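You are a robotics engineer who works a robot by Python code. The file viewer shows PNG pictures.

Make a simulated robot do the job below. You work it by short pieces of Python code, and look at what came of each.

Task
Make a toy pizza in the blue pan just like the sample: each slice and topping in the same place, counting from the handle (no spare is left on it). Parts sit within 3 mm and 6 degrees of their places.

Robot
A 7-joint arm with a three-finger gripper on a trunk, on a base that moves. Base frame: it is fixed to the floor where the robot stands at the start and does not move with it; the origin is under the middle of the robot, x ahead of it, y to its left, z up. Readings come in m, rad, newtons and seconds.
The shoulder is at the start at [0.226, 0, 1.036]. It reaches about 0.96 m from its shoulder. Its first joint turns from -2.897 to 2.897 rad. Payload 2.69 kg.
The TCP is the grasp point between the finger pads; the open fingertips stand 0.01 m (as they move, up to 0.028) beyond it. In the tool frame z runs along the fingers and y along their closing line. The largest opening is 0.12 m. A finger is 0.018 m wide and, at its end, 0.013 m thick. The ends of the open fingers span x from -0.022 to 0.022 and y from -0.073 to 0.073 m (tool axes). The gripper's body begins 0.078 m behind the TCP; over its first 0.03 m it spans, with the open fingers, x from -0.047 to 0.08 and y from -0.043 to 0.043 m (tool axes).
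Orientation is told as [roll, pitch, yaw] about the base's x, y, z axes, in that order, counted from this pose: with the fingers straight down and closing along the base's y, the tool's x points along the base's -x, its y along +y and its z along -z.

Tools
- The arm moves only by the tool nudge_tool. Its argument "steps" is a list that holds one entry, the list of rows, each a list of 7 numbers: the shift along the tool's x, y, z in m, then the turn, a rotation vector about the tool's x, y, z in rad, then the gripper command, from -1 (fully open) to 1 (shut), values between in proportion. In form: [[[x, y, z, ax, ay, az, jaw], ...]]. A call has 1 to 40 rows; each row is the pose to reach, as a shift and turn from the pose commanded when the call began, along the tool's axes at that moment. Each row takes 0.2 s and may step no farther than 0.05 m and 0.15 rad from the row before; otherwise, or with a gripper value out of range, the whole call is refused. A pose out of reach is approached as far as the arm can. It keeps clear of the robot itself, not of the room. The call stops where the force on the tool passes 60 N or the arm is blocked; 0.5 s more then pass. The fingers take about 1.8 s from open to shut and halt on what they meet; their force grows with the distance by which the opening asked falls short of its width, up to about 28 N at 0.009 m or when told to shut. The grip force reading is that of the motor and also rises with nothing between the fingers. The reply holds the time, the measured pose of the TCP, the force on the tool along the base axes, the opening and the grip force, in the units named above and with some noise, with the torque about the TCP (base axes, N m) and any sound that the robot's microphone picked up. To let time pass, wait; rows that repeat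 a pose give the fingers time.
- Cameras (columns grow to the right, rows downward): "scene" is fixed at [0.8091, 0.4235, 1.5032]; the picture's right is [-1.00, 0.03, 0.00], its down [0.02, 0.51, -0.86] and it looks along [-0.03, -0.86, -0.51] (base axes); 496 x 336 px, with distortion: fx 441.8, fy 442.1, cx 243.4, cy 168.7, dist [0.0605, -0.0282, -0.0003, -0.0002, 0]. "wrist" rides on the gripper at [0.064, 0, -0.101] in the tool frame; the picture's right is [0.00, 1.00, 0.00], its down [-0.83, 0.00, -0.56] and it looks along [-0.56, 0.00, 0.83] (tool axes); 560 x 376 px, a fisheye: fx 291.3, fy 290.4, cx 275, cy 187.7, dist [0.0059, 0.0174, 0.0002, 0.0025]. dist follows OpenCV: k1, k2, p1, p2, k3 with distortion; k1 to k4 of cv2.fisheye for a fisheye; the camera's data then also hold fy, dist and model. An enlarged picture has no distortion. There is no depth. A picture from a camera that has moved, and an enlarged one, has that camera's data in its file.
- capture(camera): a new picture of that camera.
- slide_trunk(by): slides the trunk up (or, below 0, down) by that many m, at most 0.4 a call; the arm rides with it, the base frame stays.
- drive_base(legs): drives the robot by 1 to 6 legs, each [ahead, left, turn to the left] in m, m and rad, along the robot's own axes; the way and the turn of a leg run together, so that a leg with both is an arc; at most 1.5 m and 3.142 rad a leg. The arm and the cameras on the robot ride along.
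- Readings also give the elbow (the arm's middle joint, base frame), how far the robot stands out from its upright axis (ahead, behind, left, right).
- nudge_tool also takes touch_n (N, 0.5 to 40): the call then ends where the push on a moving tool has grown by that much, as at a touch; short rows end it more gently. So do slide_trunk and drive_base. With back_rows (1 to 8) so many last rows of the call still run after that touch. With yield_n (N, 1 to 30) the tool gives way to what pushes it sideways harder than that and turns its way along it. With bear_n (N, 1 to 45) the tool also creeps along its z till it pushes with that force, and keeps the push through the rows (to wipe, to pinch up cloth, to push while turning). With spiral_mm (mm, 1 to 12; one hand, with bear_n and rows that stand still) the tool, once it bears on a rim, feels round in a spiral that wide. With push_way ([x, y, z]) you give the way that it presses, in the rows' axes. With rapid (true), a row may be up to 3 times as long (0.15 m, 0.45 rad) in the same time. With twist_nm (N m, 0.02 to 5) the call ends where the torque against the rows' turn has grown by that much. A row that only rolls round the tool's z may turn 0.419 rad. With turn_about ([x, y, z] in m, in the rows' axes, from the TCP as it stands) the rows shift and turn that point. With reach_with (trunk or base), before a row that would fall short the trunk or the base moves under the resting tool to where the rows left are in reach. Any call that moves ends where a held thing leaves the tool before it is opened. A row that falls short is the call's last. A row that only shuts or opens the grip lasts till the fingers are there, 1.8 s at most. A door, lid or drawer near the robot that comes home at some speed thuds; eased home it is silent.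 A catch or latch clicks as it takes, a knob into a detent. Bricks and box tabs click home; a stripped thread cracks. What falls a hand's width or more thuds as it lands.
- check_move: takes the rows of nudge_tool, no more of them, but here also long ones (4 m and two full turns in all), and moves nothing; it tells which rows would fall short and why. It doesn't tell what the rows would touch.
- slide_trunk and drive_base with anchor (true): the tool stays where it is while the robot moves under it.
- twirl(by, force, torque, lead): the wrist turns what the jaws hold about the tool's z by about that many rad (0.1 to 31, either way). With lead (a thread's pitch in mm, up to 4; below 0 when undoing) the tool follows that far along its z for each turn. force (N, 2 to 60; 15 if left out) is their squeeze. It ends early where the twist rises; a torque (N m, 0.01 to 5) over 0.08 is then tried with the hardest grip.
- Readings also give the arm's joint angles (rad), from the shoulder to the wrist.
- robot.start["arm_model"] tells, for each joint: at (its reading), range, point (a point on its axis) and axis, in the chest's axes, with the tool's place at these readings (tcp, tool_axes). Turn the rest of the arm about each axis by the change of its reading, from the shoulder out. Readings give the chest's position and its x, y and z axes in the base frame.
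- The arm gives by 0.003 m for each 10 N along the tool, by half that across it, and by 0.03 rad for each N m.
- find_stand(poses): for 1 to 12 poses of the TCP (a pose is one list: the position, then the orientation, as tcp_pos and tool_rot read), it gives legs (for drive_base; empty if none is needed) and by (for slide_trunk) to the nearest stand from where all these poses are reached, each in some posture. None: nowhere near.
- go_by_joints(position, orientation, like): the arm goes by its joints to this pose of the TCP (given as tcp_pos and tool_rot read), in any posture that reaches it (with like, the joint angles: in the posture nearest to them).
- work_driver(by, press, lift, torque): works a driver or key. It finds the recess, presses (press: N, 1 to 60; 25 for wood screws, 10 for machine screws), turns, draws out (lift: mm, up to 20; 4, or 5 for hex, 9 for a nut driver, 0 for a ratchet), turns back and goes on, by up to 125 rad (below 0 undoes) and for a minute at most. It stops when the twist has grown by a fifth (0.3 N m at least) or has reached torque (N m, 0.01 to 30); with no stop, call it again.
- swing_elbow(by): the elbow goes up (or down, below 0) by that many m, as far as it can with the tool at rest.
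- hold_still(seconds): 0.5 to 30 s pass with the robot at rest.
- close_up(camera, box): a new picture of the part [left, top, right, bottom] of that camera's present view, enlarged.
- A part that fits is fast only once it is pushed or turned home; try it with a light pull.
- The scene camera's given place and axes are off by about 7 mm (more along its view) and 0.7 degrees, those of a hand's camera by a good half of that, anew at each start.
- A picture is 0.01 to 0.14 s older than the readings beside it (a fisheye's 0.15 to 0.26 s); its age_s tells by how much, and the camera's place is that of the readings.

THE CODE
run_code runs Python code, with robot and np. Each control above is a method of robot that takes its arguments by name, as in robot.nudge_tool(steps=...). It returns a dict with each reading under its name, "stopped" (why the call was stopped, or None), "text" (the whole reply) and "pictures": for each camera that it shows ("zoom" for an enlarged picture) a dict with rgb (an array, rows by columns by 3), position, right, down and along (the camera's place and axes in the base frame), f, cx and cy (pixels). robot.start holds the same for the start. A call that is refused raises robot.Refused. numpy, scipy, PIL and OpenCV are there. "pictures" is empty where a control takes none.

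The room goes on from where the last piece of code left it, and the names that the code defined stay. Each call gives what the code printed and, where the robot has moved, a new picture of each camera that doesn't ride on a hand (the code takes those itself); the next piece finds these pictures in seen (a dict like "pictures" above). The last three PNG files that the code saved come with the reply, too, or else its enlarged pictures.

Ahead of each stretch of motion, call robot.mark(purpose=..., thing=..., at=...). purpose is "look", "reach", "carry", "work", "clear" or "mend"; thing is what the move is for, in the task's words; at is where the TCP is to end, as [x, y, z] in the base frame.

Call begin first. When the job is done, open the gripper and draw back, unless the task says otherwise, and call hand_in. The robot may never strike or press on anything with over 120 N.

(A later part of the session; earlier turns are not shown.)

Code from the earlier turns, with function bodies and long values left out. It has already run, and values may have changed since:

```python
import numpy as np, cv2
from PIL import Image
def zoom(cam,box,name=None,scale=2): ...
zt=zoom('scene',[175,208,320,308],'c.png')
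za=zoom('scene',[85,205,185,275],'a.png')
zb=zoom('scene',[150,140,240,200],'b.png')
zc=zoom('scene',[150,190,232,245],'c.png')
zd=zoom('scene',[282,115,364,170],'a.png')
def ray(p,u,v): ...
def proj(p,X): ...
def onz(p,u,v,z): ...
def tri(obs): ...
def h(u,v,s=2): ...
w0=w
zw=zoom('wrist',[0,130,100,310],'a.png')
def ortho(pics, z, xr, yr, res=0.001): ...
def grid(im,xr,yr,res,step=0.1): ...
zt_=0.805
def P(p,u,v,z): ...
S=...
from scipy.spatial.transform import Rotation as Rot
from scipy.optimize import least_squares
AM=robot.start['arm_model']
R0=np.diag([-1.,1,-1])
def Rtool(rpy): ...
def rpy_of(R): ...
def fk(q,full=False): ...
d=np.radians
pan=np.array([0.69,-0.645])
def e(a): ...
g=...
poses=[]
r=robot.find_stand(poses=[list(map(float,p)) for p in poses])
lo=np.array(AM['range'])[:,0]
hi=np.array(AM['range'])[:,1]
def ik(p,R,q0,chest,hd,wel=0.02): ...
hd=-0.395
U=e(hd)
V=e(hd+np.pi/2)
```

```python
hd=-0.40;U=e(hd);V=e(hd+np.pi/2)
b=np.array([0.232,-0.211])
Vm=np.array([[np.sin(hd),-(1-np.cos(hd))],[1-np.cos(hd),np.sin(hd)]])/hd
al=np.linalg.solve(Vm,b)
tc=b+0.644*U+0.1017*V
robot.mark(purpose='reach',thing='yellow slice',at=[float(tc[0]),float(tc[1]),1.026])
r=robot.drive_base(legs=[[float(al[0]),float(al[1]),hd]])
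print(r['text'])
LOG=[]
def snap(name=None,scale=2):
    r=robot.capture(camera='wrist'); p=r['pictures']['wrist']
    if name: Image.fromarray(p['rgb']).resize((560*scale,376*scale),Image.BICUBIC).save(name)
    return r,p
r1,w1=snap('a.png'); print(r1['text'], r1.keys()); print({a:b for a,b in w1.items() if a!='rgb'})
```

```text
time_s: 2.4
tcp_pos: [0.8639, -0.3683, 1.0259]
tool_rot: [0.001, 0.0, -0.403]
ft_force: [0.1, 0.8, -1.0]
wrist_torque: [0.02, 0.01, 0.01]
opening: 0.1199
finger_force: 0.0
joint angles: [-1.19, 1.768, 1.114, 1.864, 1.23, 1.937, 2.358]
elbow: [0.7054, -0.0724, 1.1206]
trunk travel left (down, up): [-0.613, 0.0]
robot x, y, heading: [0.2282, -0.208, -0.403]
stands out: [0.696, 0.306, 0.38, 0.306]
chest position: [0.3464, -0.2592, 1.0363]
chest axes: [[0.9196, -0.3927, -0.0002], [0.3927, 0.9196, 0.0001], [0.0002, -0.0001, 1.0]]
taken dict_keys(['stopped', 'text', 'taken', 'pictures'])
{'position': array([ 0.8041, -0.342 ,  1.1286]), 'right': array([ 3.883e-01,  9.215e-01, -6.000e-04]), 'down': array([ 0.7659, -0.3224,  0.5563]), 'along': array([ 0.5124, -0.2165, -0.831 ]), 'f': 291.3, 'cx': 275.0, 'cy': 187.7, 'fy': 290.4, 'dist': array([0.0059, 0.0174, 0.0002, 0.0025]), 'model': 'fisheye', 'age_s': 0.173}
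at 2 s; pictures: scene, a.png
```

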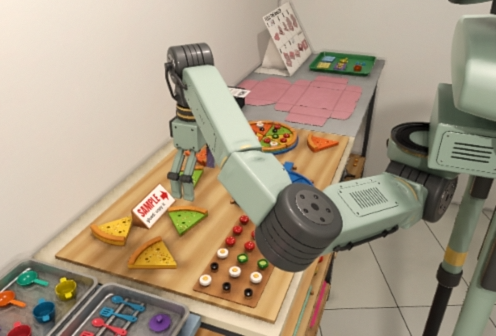

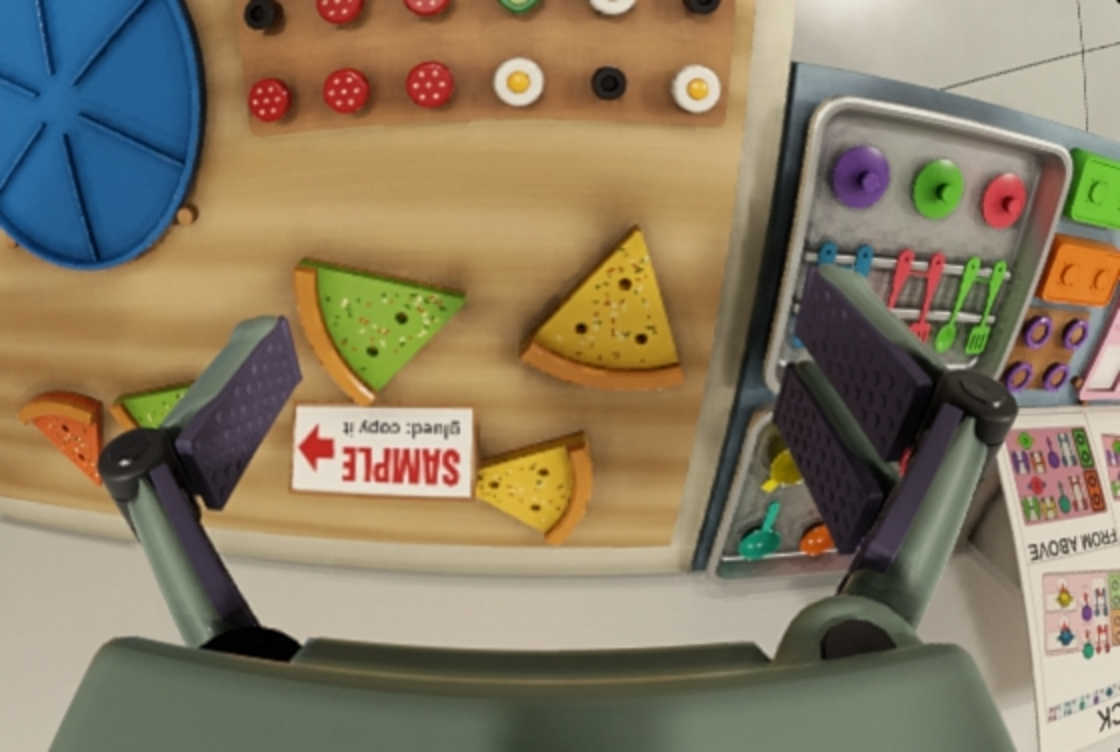

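```python
def zoomat(X,half,name=None,base=None,scale=2):
    """enlarge the wrist view round 3D point X; half = half size in px of raw picture"""
    uv=proj(base,np.array(X))[0]
    l,t=uv[0]-half,uv[1]-half
    l=min(max(l,0),560-2*half);t=min(max(t,0),376-2*half)
    return zoom('wrist',[int(l),int(t),int(l+2*half),int(t+2*half)],name,scale)
v1YA=zoom('wrist',[250,105,350,205],'a.png')
v1GA=zoom('wrist',[140,115,240,215],'b.png')
v1YB=zoom('wrist',[220,190,315,285],'c.png')
v1pan=zoom('wrist',[0,0,140,140]); v1top=zoom('wrist',[115,0,250,80]); v1top2=zoom('wrist',[235,0,375,80])
print(v1YA['rgb'].shape,v1YA['f'],v1top['rgb'].shape)
```

```text
(560, 560, 3) 1555.1 (560, 560, 3)
at 2 s; pictures: a.png, b.png, c.png
```

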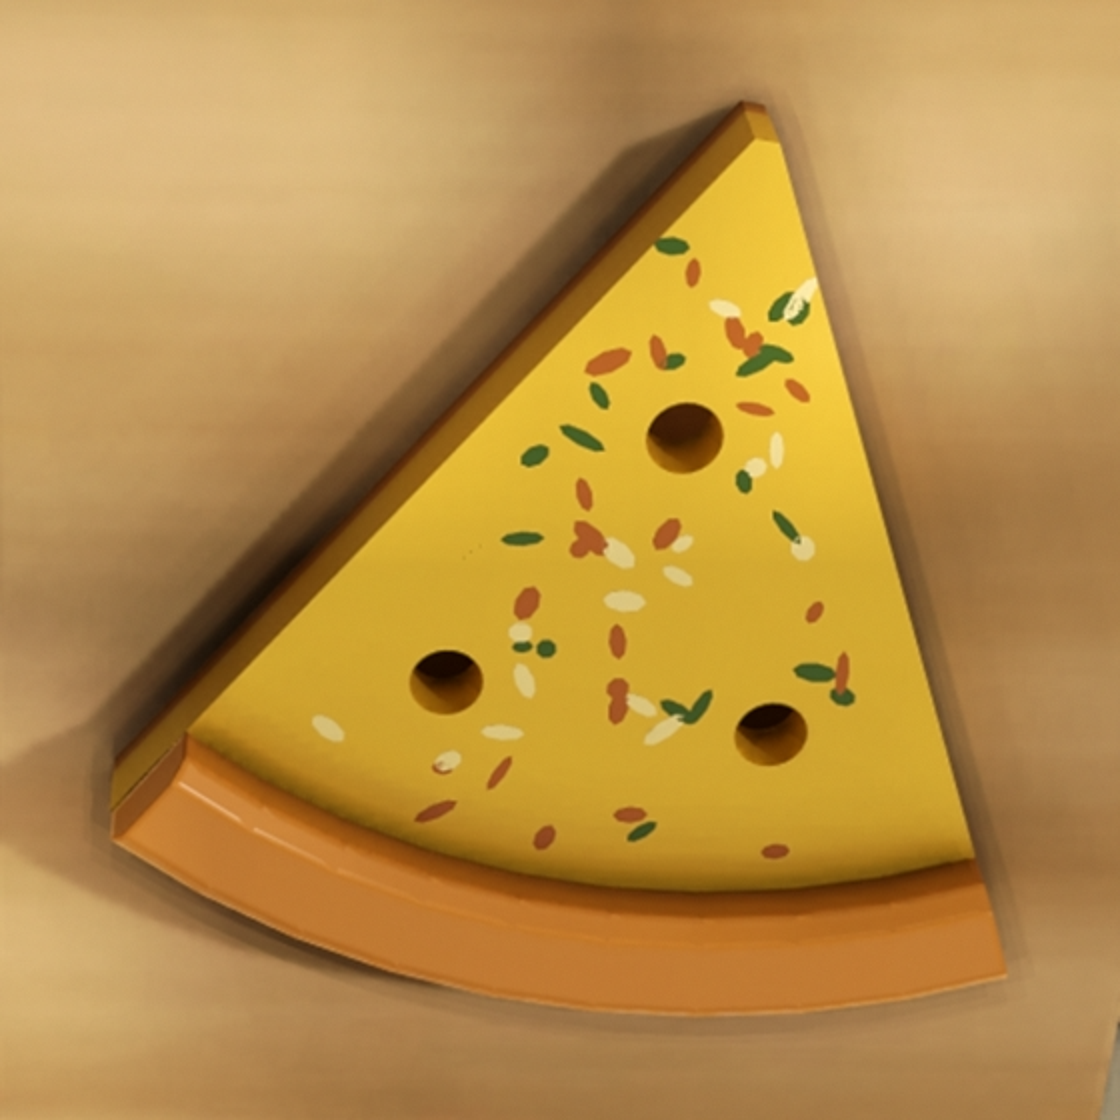

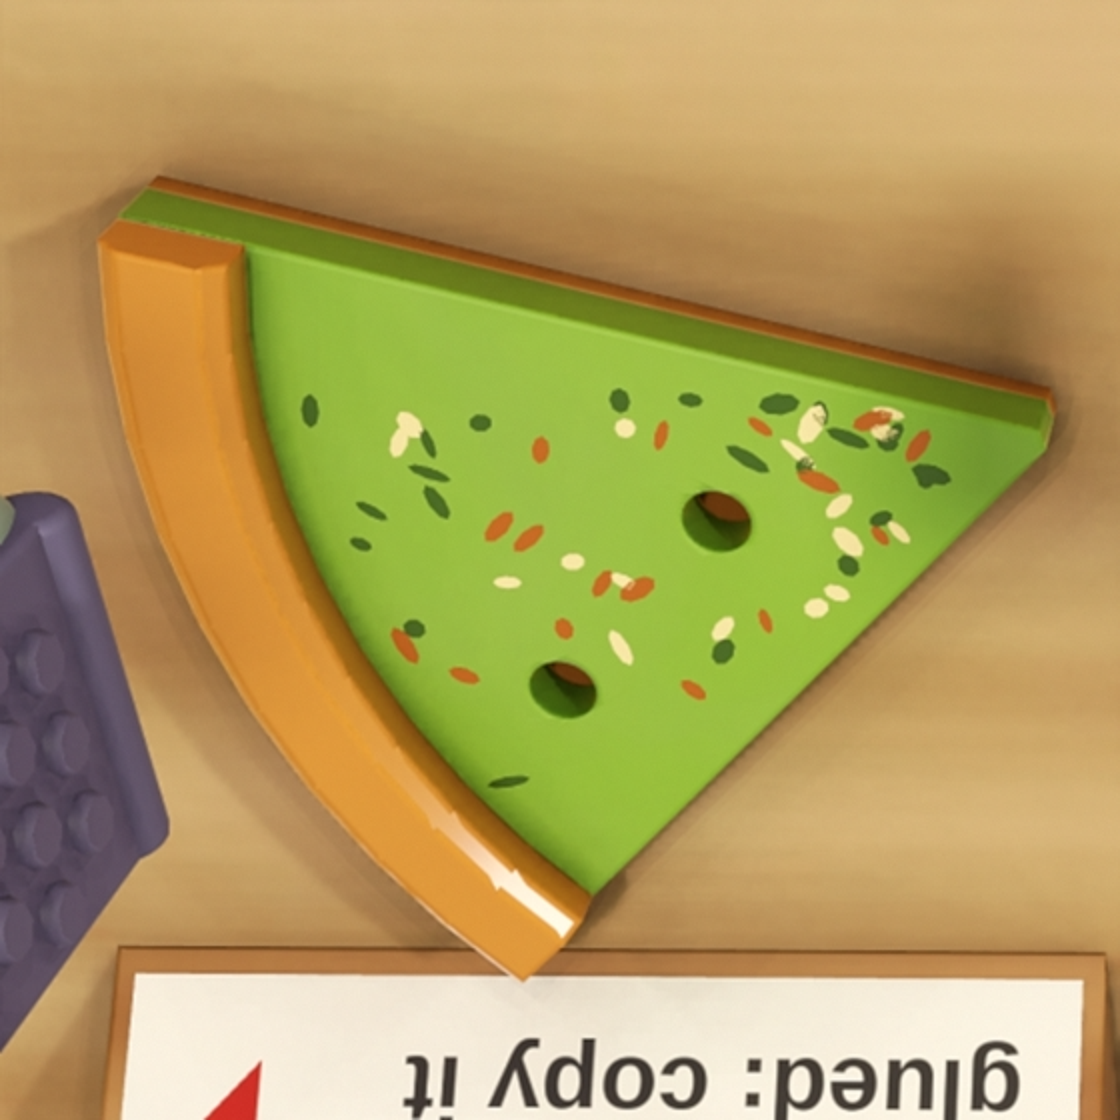

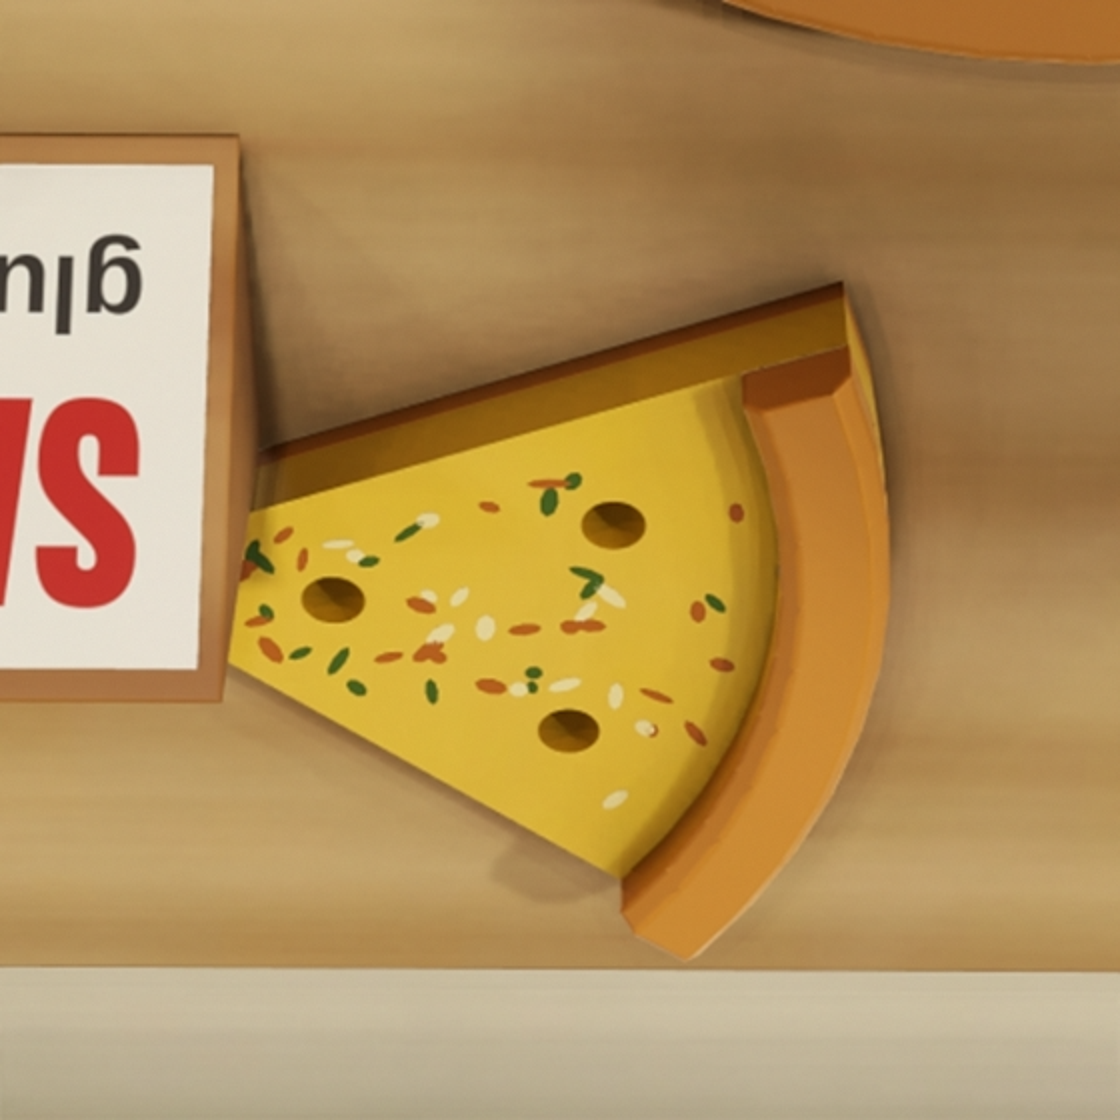

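```python
OBS={
'YA0':[(zw,(645,707)),(v1YA,(684.5,437.5)),(za,(768,513))],
'YA1':[(zw,(581,738)),(v1YA,(446,682)),(za,(710,418))],
'YA2':[(zw,(691,771)),(v1YA,(771,734)),(za,(605,510))],
'GA0':[(zw,(236,650)),(v1GA,(717,520.5)),(zc,(404,392))],
'GA1':[(zw,(180,673)),(v1GA,(563,688.5)),(zc,(354,307))],
'YB0':[(zw,(464,884)),(v1YB,(333,599)),(za,(390,162))],
'YB1':[(zw,(556,887)),(v1YB,(613,525)),(za,(352,255))],
'YB2':[(zw,(553,928)),(v1YB,(568.5,730.5)),(za,(244,209))]}
for k,o in OBS.items():
    ob=[(p,*h(*q)) for p,q in o]
    X,er=tri(ob[:2]);X2,er2=tri(ob[1:])
    print(k,X.round(4),np.round(er,4),X2.round(4),np.round(er2,4))
```

```text
YA0 [ 0.954  -0.3561  0.8208] [0.002 0.002] [ 0.9655 -0.3587  0.7992] [0.0029 0.0029]
YA1 [ 0.972  -0.3907  0.8212] [0.002 0.002] [ 0.9852 -0.3959  0.7979] [0.0025 0.0025]
YA2 [ 0.993  -0.359   0.8206] [0.002 0.002] [ 1.0065 -0.3615  0.799 ] [0.0022 0.0022]
GA0 [ 0.9213 -0.4877  0.8225] [0.0021 0.0021] [ 0.9339 -0.5042  0.7925] [0.0031 0.0031]
GA1 [ 0.9341 -0.5177  0.8226] [0.0019 0.0019] [ 0.9486 -0.5384  0.7904] [0.0027 0.0027]
YB0 [ 1.0702 -0.4977  0.8215] [0.002 0.002] [ 1.0912 -0.5119  0.7942] [0. 0.]
YB1 [ 1.0724 -0.459   0.8213] [0.002 0.002] [ 1.0925 -0.4693  0.7956] [0.0002 0.0002]
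YB2 [ 1.1049 -0.4795  0.8211] [0.0019 0.0019] [ 1.1265 -0.4909  0.7957] [0.0004 0.0004]
at 2 s; pictures: none, as the robot has not moved
```

```python
from scipy.interpolate import PchipInterpolator
ST={}
def Rz(psi): return Rtool([0,0,psi])
def sync(r):
    ST['p']=np.array(r['tcp_pos'],float); ST['R']=Rtool(r['tool_rot']); ST['psi']=r['tool_rot'][2] if 'psi' not in ST else ST['psi']+((r['tool_rot'][2]-ST['psi']+np.pi)%(2*np.pi)-np.pi)
sync(r); ST['open']=0.12; ST['r']=r
def jaw(o): return float(np.clip(1-o/0.06,-1,1))
def mkrows(P,PSI,O,Rs=None):
    rows=[]
    for i,(p,psi,o) in enumerate(zip(P,PSI,O)):
        R=Rz(psi) if Rs is None else Rs[i]
        dp=ST['R'].T@(np.array(p)-ST['p']); rv=Rot.from_matrix(ST['R'].T@R).as_rotvec()
        rows.append([*map(float,dp),*map(float,rv),jaw(o)])
    return rows
def plan(wps,vmax=0.042,wmax=0.135,minrows=2):
    """wps: list of (xyz,psi,opening); smooth path from the commanded pose"""
    W=np.array([[*ST['p'],ST['psi'],ST['open']]]+[[*p,psi,o] for p,psi,o in wps])
    seg=np.array([max(np.linalg.norm(b[:3]-a[:3])/vmax,abs(b[3]-a[3])/wmax,0.3) for a,b in zip(W[:-1],W[1:])])
    s=np.r_[0,np.cumsum(seg)]
    f=PchipInterpolator(s,W) if len(W)>2 else (lambda x: W[0]+np.outer(x/s[-1],W[1]-W[0]))
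    ss=np.linspace(0,s[-1],400);Q=f(ss)
    c=np.r_[0,np.cumsum(np.maximum(np.maximum(np.linalg.norm(np.diff(Q[:,:3],axis=0),axis=1)/vmax,np.abs(np.diff(Q[:,3]))/wmax),1e-6))]
    n=max(minrows,int(np.ceil(c[-1]))+1)
    while True:
        wts=np.ones(n); 
        if n>=4: wts[0]=0.55;wts[-1]=0.4; wts[-2]=0.8
        elif n>=2: wts[-1]=0.6
        st=wts/wts.sum()*c[-1]
        if st.max()<=1.05: break
        n+=1
    T=f(np.interp(np.cumsum(st),c,ss)); T[-1]=W[-1]
    return T
def run(T,**kw):
    rows=mkrows(T[:,:3],T[:,3],T[:,4])
    r=robot.nudge_tool(steps=[rows],**kw)
    ST['r']=r; ST['open']=T[-1,4]
    if r['stopped']: sync(r)
    else: ST['p']=T[-1,:3].copy();ST['psi']=T[-1,3];ST['R']=Rz(T[-1,3])
    LOG.append(r['text'])
    print('t',r['time_s'],'tcp',r['tcp_pos'],'err mm',((np.array(r['tcp_pos'])-T[-1,:3])*1000).round(1),'rot',r['tool_rot'],'(%.3f)'%T[-1,3],'F',r['ft_force'],'open',r['opening'],'grip',r['finger_force'],'stop',r['stopped'])
    print('   q',r['joint angles'],'elbow',r['elbow'],'trunk',r['trunk travel left (down, up)'],[l for l in r['text'].split('\n') if 'sound' in l.lower() or 'heard' in l.lower() or 'short' in l.lower()])
    return r
def check(T):
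    return robot.check_move(steps=[mkrows(T[:,:3],T[:,3],T[:,4])])['text']
T=plan([((1.013,-0.393,0.89),d(57),0.036)])
print(len(T),check(T))
robot.mark(purpose='reach',thing='yellow slice',at=[1.013,-0.393,0.83])
r=run(T);print(r['text'],list(r['pictures']))
r2,w2=snap('a.png');print({a:b for a,b in w2.items() if a!='rgb'})
```

```text
12 every row is in reach
t 5.8 tcp [1.0139, -0.3934, 0.8897] err mm [ 0.9 -0.4 -0.3] rot [-0.004, 0.0, 0.994] (0.995) F [-0.1, -0.9, -0.2] open 0.0363 grip 0.1 stop None
   q [-0.967, 1.812, 1.611, 1.433, 1.326, 1.564, 1.285] elbow [0.7529, -0.1443, 1.1168] trunk [-0.613, 0.0] []
time_s: 5.8
tcp_pos: [1.0139, -0.3934, 0.8897]
tool_rot: [-0.004, 0.0, 0.994]
ft_force: [-0.1, -0.9, -0.2]
wrist_torque: [0.0, -0.01, 0.01]
opening: 0.0363
finger_force: 0.1
joint angles: [-0.967, 1.812, 1.611, 1.433, 1.326, 1.564, 1.285]
elbow: [0.7529, -0.1443, 1.1168]
joints allow a turn about the tool's z of: [1.745, -4.363]
trunk travel left (down, up): [-0.613, 0.0]
robot x, y, heading: [0.2285, -0.2084, -0.403]
stands out: [0.84, 0.306, 0.34, 0.306]
chest position: [0.347, -0.2593, 1.0349]
chest axes: [[0.9196, -0.3929, 0.0], [0.3929, 0.9196, 0.0], [0.0, 0.0, 1.0]] []
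{'position': array([ 0.978 , -0.4463,  0.9928]), 'right': array([-8.399e-01,  5.428e-01,  3.000e-04]), 'down': array([0.4515, 0.6985, 0.5553]), 'along': array([ 0.3013,  0.4664, -0.8317]), 'f': 291.3, 'cx': 275.0, 'cy': 187.7, 'fy': 290.4, 'dist': array([0.0059, 0.0174, 0.0002, 0.0025]), 'model': 'fisheye', 'age_s': 0.173}
at 6 s; pictures: scene, a.png
```

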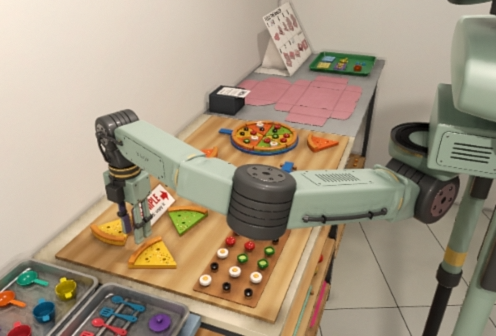

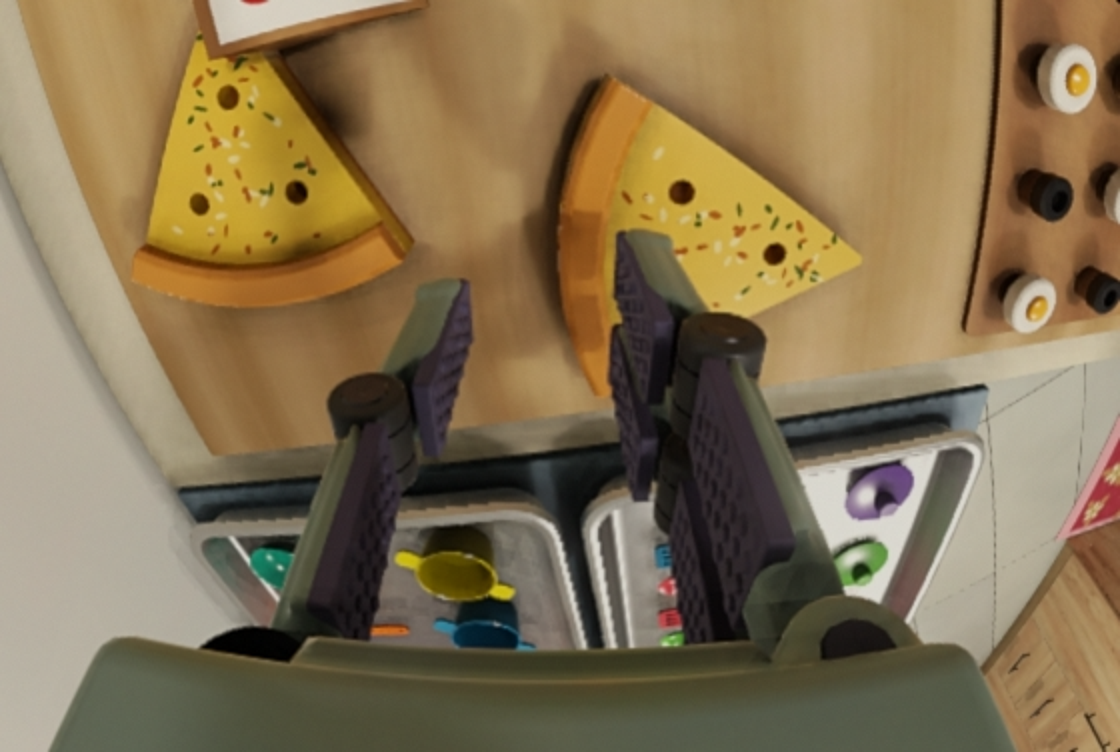

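```python
v2YA=zoom('wrist',[270,25,440,205],'a.png')
v2YB=zoom('wrist',[55,5,215,165],'b.png')
v2F=zoom('wrist',[195,100,365,270],'c.png')
v2T=zoom('wrist',[470,0,560,180])
print(r2)if 0 else None
```

```text
at 6 s; pictures: a.png, b.png, c.png
```

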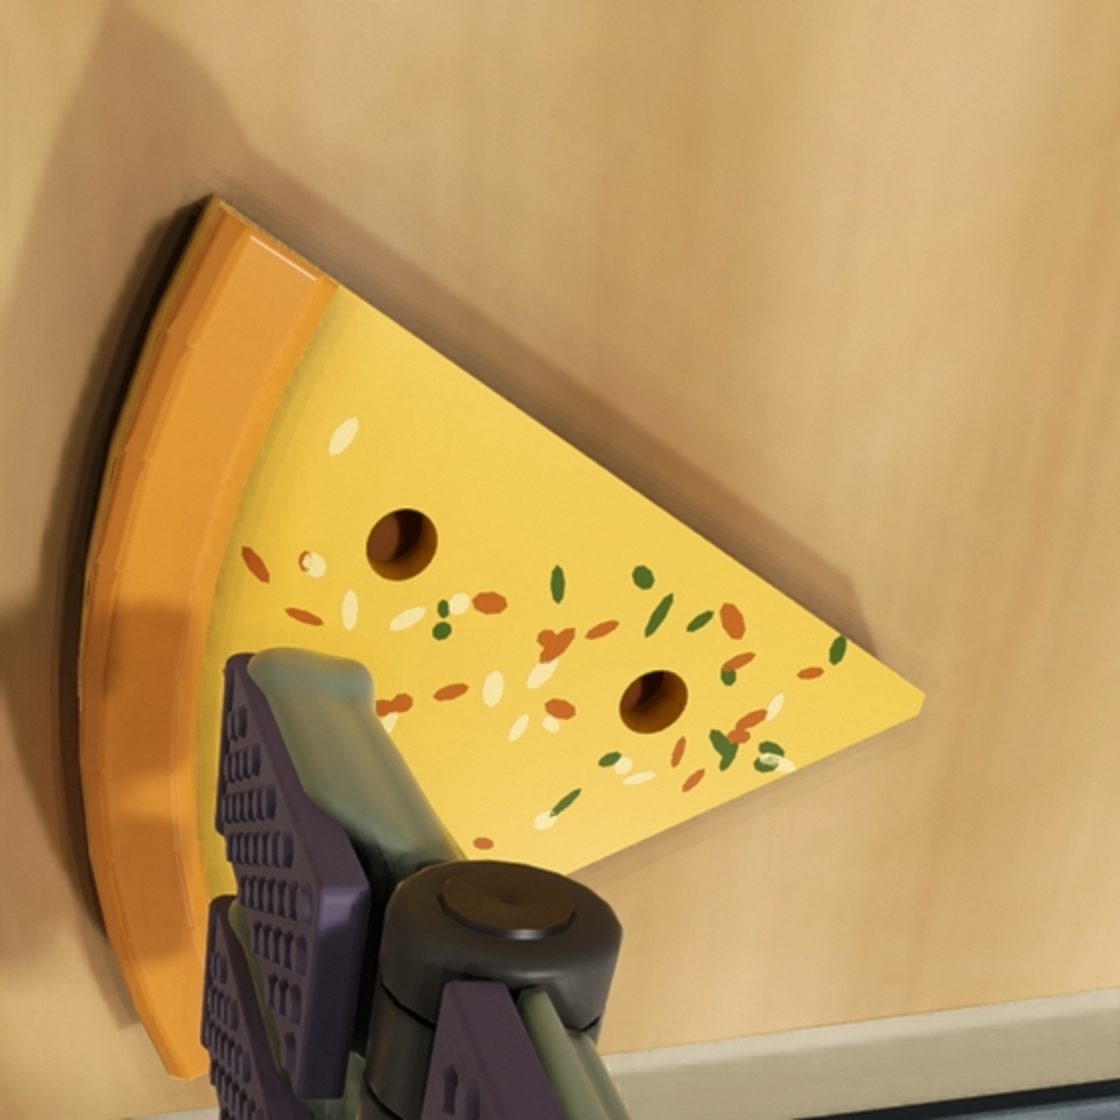

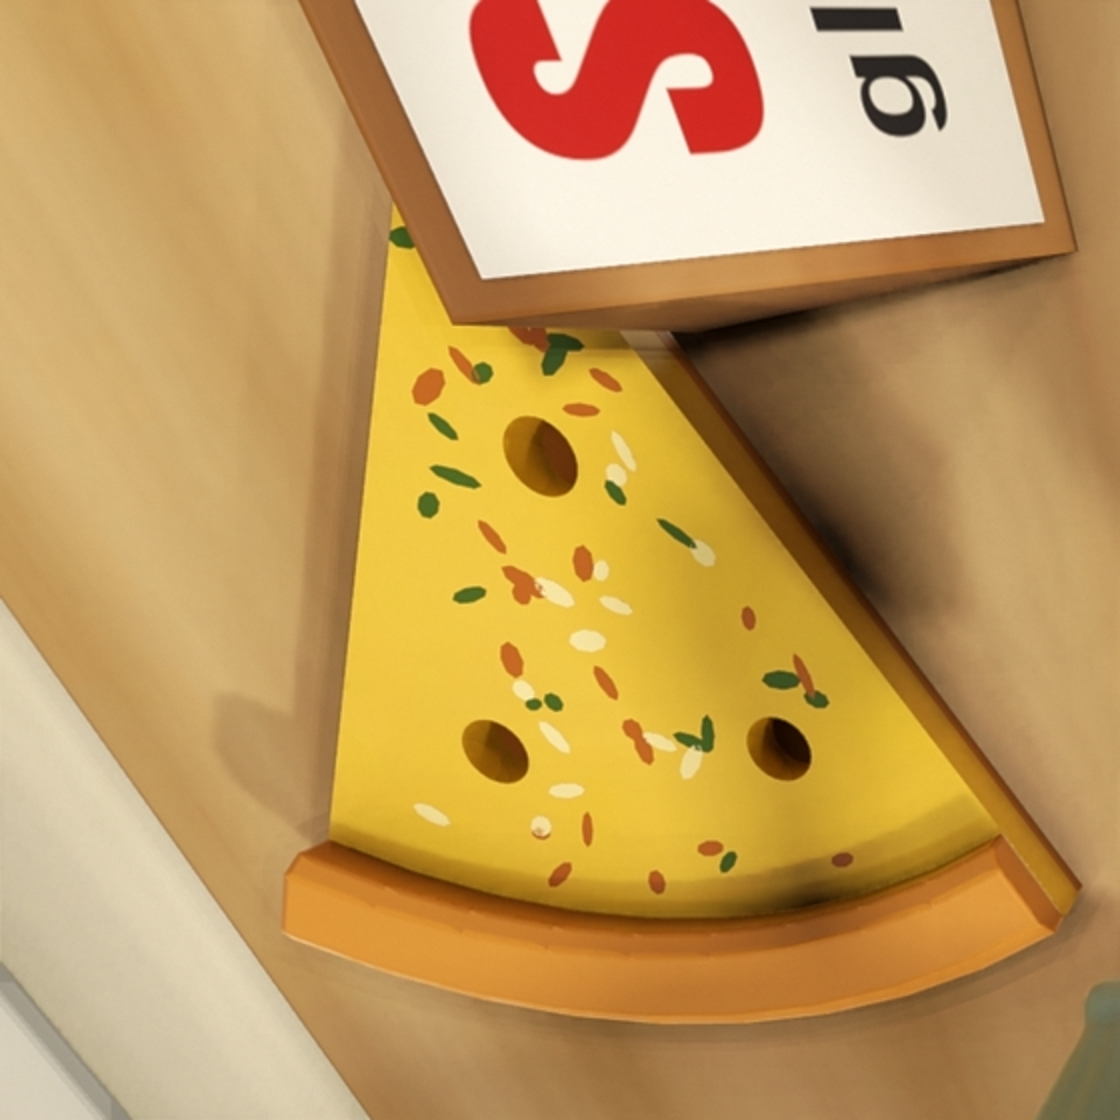

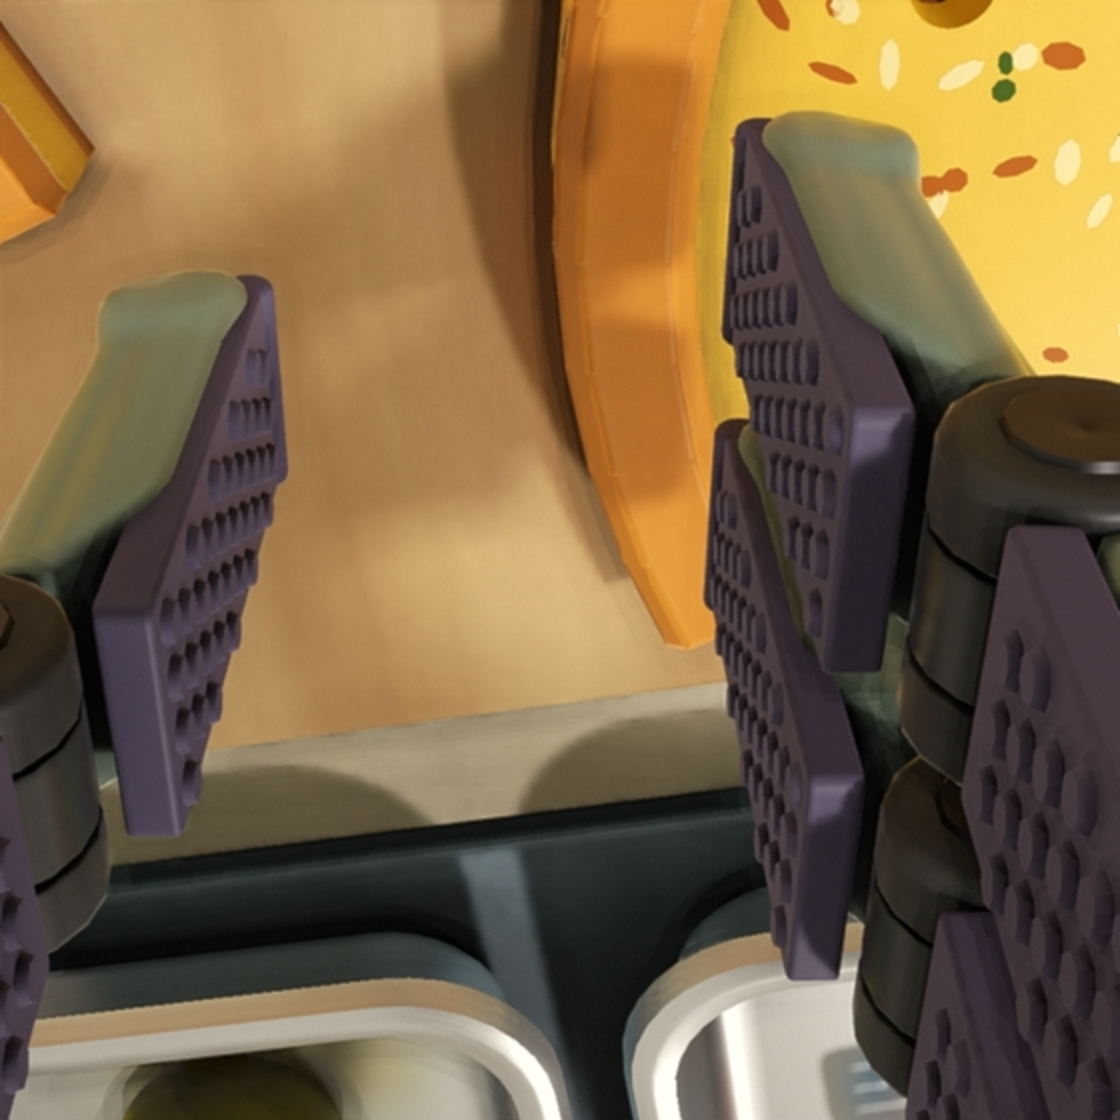

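```python
OBS['YA0'].append((v2YA,(653.5,702)));OBS['YA1'].append((v2YA,(402,544.5)))
OBS['YB0'].append((v2YB,(540.5,456)));OBS['YB2'].append((v2YB,(495.5,751.5)));OBS['YB1'].append((v2YB,(779.5,748.5)))
for k,o in OBS.items():
    if len(o)>3:
        X,er=tri([(p,*h(*q)) for p,q in (o[1],o[3])]);print(k,X.round(4),np.round(er,4))
Image.fromarray(v2T['rgb']).resize((1120,1120),Image.BICUBIC).save('a.png')
Image.fromarray(v1top2['rgb']).resize((1120,1120),Image.BICUBIC).save('b.png')
Image.fromarray(v1top['rgb']).resize((1120,1120),Image.BICUBIC).save('c.png')
```

```text
YA0 [ 0.9512 -0.3551  0.8264] [0.0024 0.0024]
YA1 [ 0.9685 -0.3888  0.8271] [0.0024 0.0024]
YB0 [ 1.0598 -0.4904  0.8328] [0.0026 0.0026]
YB1 [ 1.061  -0.4534  0.834 ] [0.002 0.002]
YB2 [ 1.0873 -0.4711  0.8387] [0.0018 0.0018]
at 6 s; pictures: a.png, b.png, c.png
```

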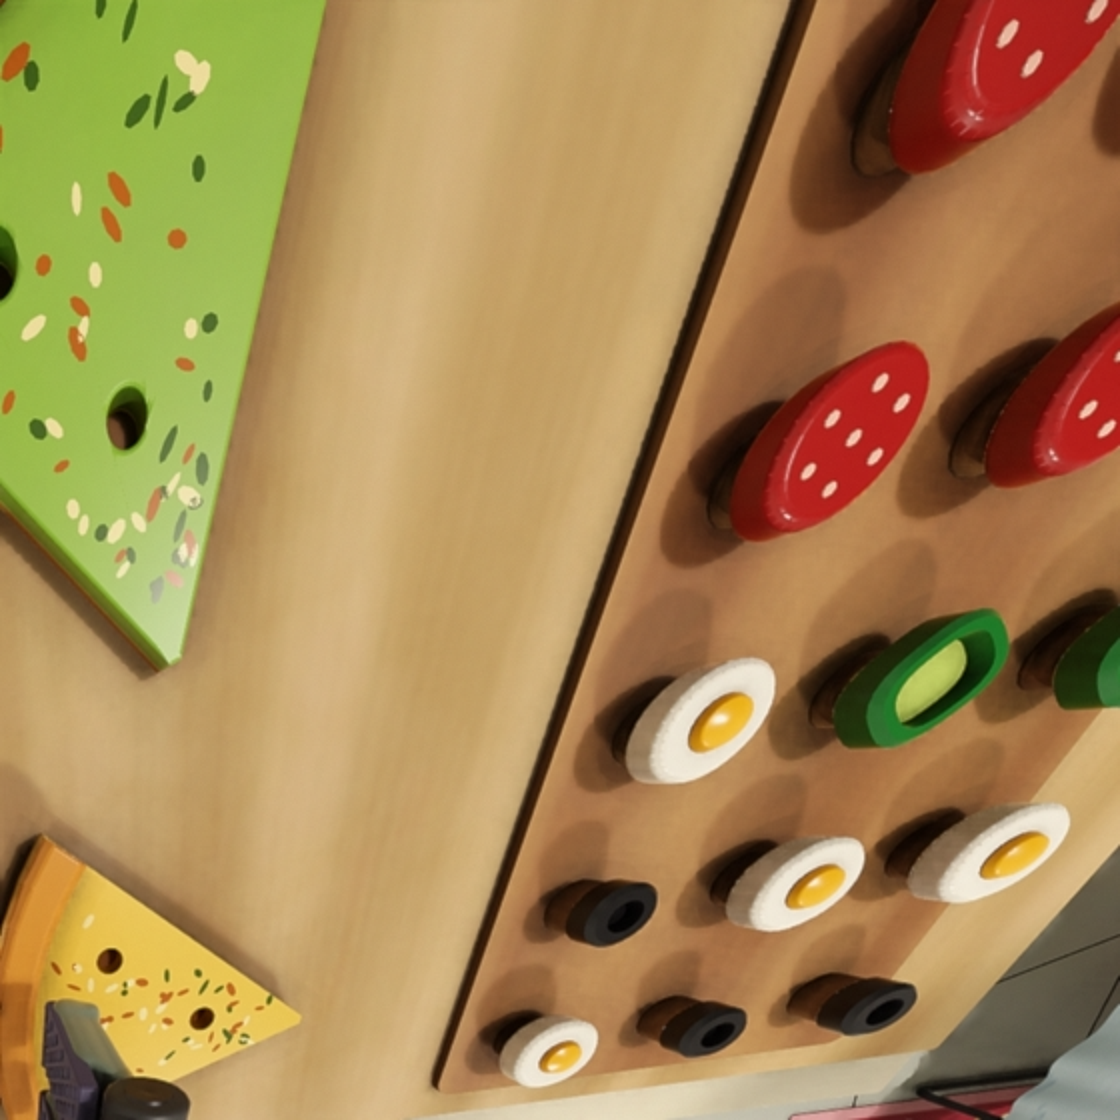

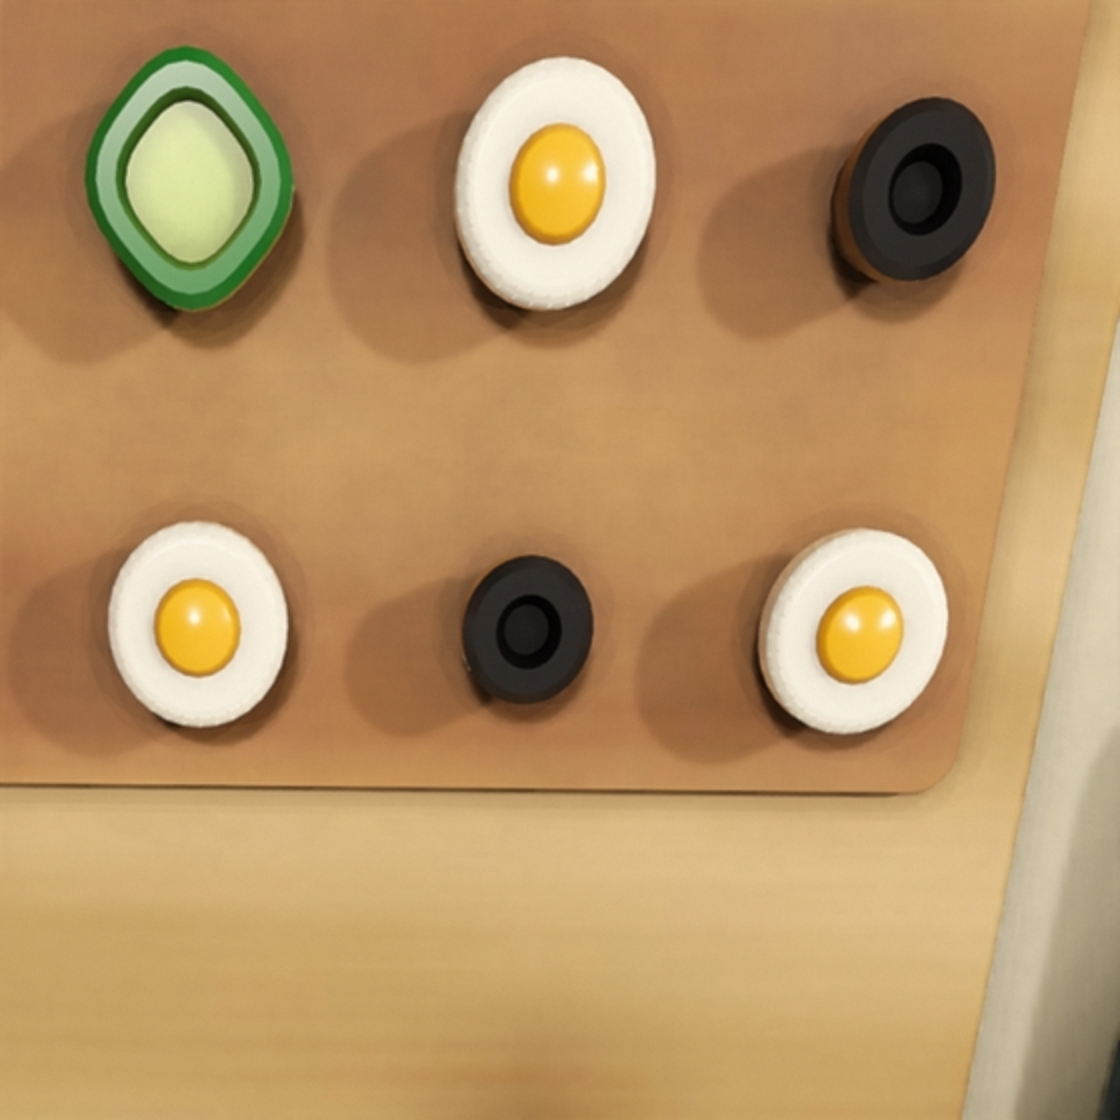

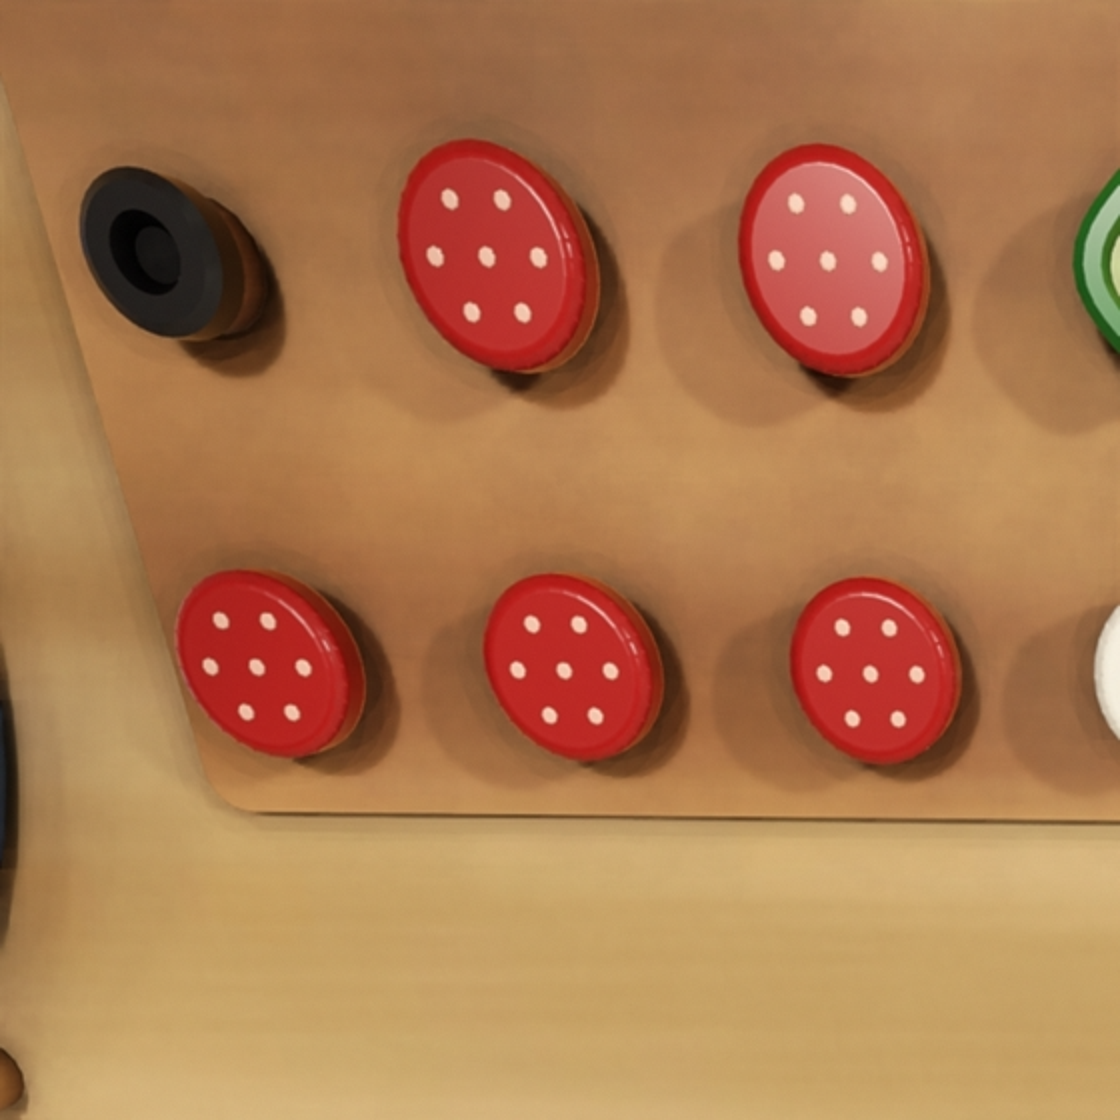

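```python
OBS['GA0'].append((v2T,(127,418)))
OBS['ol1']=[(v1top2,(527.5,629)),(v2T,(626,913)),(zw,(532,497)),(zt,(275,374))]
OBS['ol2']=[(v1top2,(924,187)),(v2T,(714,1033)),(zw,(676,435)),(zt,(357,505))]
OBS['ol3']=[(v2T,(883,1009)),(zw,(661,318)),(zt,(502,545))]
OBS['eg1']=[(v1top2,(198,627)),(v2T,(721,722)),(zw,(364,457)),(zt,(330,288))]
OBS['eg2']=[(v1top2,(860,635)),(v2T,(560,1057)),(zt,(216,466))]
OBS['eg3']=[(v1top2,(558,184)),(v2T,(816,886)),(zw,(506,391)),(zt,(412,411))]
OBS['eg4']=[(v2T,(1015,855)),(zw,(478,265)),(zt,(552,449))]
OBS['sa1']=[(v1top,(870,674)),(v2T,(853,437)),(zt,(381,208))]
def isscene(p): return abs(p['position'][2]-1.5032)<1e-3
def Rc(p): 
    M=np.stack([p['right'],p['down'],p['along']],1); u,s,vt=np.linalg.svd(M); return u@vt
def corr(p,c,view=None):
    R=Rc(p); q=dict(p); pos=np.array(p['position'])+R@c[3:6]; R=R@Rot.from_rotvec(c[:3]).as_matrix()
    if view is not None:
        pos=pos+view[3:]; R=Rot.from_rotvec(view[:3]).as_matrix()@R
    q['position']=pos;q['right'],q['down'],q['along']=R.T
    return q
def vkey(p): return tuple(np.round(p['position'],4))
def BA(OBS,groups,vs=(0.0004,0.0002),extra=None,verbose=True):
    names=list(OBS); views=sorted({vkey(p) for o in OBS.values() for p,q in o if not isscene(p)})
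    X0=np.array([tri([(p,*h(*q)) for p,q in OBS[k]])[0] for k in names])
    nv=len(views)
    def unpack(x): return x[:6],x[6:12],x[12:12+6*nv].reshape(nv,6),x[12+6*nv:].reshape(-1,3)
    def f(x,det=False):
        cw,cs,vv,X=unpack(x);res=[];D=[];cache={}
        for k,Xk in zip(names,X):
            for p,q in OBS[k]:
                if id(p) not in cache: cache[id(p)]=corr(p,cs) if isscene(p) else corr(p,cw,vv[views.index(vkey(p))])
                pc=cache[id(p)]
                rr=proj(pc,Xk)[0]-np.array(h(*q)); res+=list(rr/(0.5 if k[0] in 'YGO' else 0.9)); D.append((k,rr.round(1)))
        res+=list(cw[:3]/0.007)+list(cw[3:]/0.004)+list(cs[:3]/0.012)+list(cs[3:]/0.008)
        for v,key in zip(vv,views):
            s=(0.002,0.002) if key==vkey(w0) else vs
            res+=list(v[:3]/s[0])+list(v[3:]/s[1])
        for gq in groups:
            zs_=np.array([X[names.index(k),2] for k in names if any(k.startswith(a) for a in gq)]); res+=list((zs_-zs_.mean())/0.0002)
        if extra: res+=list(extra(cw,dict(zip(names,X))))
        return D if det else np.array(res)
    s=least_squares(f,np.r_[np.zeros(12+6*nv),X0.ravel()],x_scale=0.001)
    cw,cs,vv,X=unpack(s.x); C=np.linalg.inv(s.jac.T@s.jac); sd=np.sqrt(np.diag(C))
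    if verbose:
        print('cost',2*s.cost,len(s.fun)-len(s.x));print('cw',cw.round(4),'sd',sd[:6].round(4));print('cs',cs.round(4),sd[6:12].round(4));print(vv.round(4))
        for k,x,q in zip(names,X,sd[12+6*nv:].reshape(-1,3)): print(k,x.round(4),q.round(4))
        print([(k,r.tolist()) for k,r in f(s.x,True) if np.abs(r).max()>1.2])
    return cw,cs,dict(zip(names,X))
CW,CS,PT=BA(OBS,[('Y','G'),('ol',),('eg',)])
```

```text
cost 31.178396186868497 83
cw [ 0.0025 -0.0005  0.0037  0.0017 -0.0026 -0.0043] sd [0.0014 0.0022 0.0027 0.0006 0.0021 0.003 ]
cs [ 0.0054  0.0076  0.0087  0.0077 -0.002   0.0198] [0.002  0.0031 0.0022 0.0029 0.0036 0.003 ]
[[ 0.0013  0.0001  0.0002  0.     -0.0009  0.0006]
 [ 0.      0.     -0.0001 -0.      0.      0.0001]
 [-0.     -0.0001  0.0001  0.     -0.     -0.0001]]
YA0 [ 0.9478 -0.3533  0.8231] [0.0004 0.0004 0.0037]
YA1 [ 0.9656 -0.3878  0.8232] [0.0004 0.0005 0.0037]
YA2 [ 0.9865 -0.3562  0.8231] [0.0004 0.0004 0.0037]
GA0 [ 0.9152 -0.4853  0.8232] [0.0007 0.0007 0.0037]
GA1 [ 0.928  -0.5153  0.8233] [0.0008 0.0008 0.0037]
YB0 [ 1.0629 -0.4947  0.8232] [0.0008 0.0009 0.0037]
YB1 [ 1.0652 -0.456   0.8232] [0.0007 0.0008 0.0037]
YB2 [ 1.0971 -0.4763  0.8232] [0.0008 0.0009 0.0037]
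ol1 [ 0.8352 -0.3214  0.8317] [0.0005 0.0005 0.0037]
ol2 [ 0.8095 -0.261   0.8317] [0.0006 0.0006 0.0037]
ol3 [ 0.7658 -0.2423  0.8317] [0.0007 0.0008 0.0037]
eg1 [ 0.8174 -0.3622  0.8328] [0.0006 0.0006 0.0037]
eg2 [ 0.8535 -0.2802  0.8327] [0.0005 0.0005 0.0037]
eg3 [ 0.7917 -0.302   0.8328] [0.0006 0.0006 0.0037]
eg4 [ 0.7474 -0.2827  0.8328] [0.0007 0.0008 0.0037]
sa1 [ 0.7997 -0.4035  0.8324] [0.0007 0.0007 0.0037]
[]
at 6 s; pictures: none, as the robot has not moved
```

```python
MD=[(robot.start['tcp_pos'],robot.start['tool_rot'],w0),([0.8639,-0.3683,1.0259],[0.001,0,-0.403],w1),(r['tcp_pos'],r['tool_rot'],w2)]
def mount():
    ps=[];Rs=[]
    for t,ro,p in MD:
        R=Rtool(ro); ps.append(R.T@(np.array(p['position'])-t)); Rs.append(R.T@Rc(p))
    return np.mean(ps,0),Rot.from_matrix(Rs).mean().as_matrix(),np.std(ps,0)
Mp,MR,sd=mount();print(Mp,MR.round(4),sd)
def toolpose(p):
    R=Rc(p)@MR.T; return np.array(p['position'])-R@Mp,R
def C(p): return corr(p,CS) if isscene(p) else corr(p,CW)
def intool(p):
    t,R=toolpose(p);q=C(p);q=dict(q)
    q['position']=R.T@(q['position']-t)
    for k in('right','down','along'): q[k]=R.T@q[k]
    return q
print(toolpose(w2)[0],rpy_of(toolpose(w2)[1]))
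pf=intool(v2F);print('cam in tool',pf['position'])
cor=[((0.009,-1),(273,278)),((-0.009,-1),(288,479)),((0.022,1),(736,121)),((0.004,1),(723,340)),((-0.004,1),(716,422)),((-0.022,1),(704,607))]
def f(x):
    return np.concatenate([proj(pf,np.array([a+x[0],s*(0.0363/2+x[3])+x[1],x[2]]))[0]-h(*q) for (a,s),q in cor])
s=least_squares(f,[0,0,0.025,0],x_scale=0.001);print(s.x,s.fun.round(1))
s=least_squares(lambda x:f(np.r_[x,0]),[0,0,0.025],x_scale=0.001);print(s.x,s.fun.round(1))
# outline of YA at top face
ZS=0.8232
def Q(p,u,v,z): return onz(C(p),*h(u,v),z)
for nm,q in [('tipL',(756,138)),('tipR',(780,143)),('crust in L',(188,732)),('crust out L',(111,812)),('crust in R',(973,857)),('in mid',(580,882)),('in 2',(380,833)),('in3',(780,887))]:
    print(nm,Q(v1YA,*q,ZS).round(4))
for nm,o in [('tipL bottom',[(v1YA,(742,100)),(za,(886,592))]),('outL bottom',[(v1YA,(113,765)),(v2YA,(213,193))]),('crust top out L',[(v1YA,(120,838)),(v2YA,(246,222))]),('crust top in L',[(v1YA,(180,778)),(v2YA,(318,274))])]:
    print(nm,tri([(C(p),*h(*q)) for p,q in o]))
```

```text
[ 0.06434793  0.00104601 -0.10267987] [[ 3.500e-03 -8.311e-01 -5.561e-01]
 [ 1.000e+00  2.500e-03  2.600e-03]
 [-8.000e-04 -5.561e-01  8.311e-01]] [0.00069164 0.00029539 0.00035458]
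[ 1.01398855 -0.39306498  0.89005876] [-5.87310644e-04  9.64303957e-04  9.93555931e-01]
cam in tool [ 0.06886933  0.00273001 -0.1047775 ]
[ 0.00098582  0.00100981  0.02608991 -0.00030645] [-0.4  1.3  0.4 -0.3  0.3 -0.8 -0.5 -1.1  0.1  1.8  0.1 -1. ]
[0.00025541 0.00095502 0.02754486] [-1.3  1.8 -0.5 -1.   0.7  0.6 -0.  -0.9  0.5  1.4  0.6 -2.2]
tipL [ 0.9191 -0.3359  0.8232]
tipR [ 0.9206 -0.3339  0.8232]
crust in L [ 0.9601 -0.4172  0.8232]
crust out L [ 0.9663 -0.4298  0.8232]
crust in R [ 1.0114 -0.3396  0.8232]
in mid [ 0.9967 -0.3831  0.8232]
in 2 [ 0.9812 -0.4022  0.8232]
in3 [ 1.0066 -0.3617  0.8232]
tipL bottom (array([ 0.91907453, -0.33596644,  0.81278373]), [np.float64(0.0003507806941241805), np.float64(0.0003507806941238782)])
outL bottom (array([ 0.96598016, -0.4297707 ,  0.81306865]), [np.float64(5.4142651343820626e-05), np.float64(5.414265134372531e-05)])
crust top out L (array([ 0.96532803, -0.42776436,  0.83161682]), [np.float64(1.4530847799209538e-05), np.float64(1.4530847799166043e-05)])
crust top in L (array([ 0.96155148, -0.41910351,  0.82969964]), [np.float64(0.00037188883446725426), np.float64(0.00037188883446723757)])
at 6 s; pictures: none, as the robot has not moved
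```

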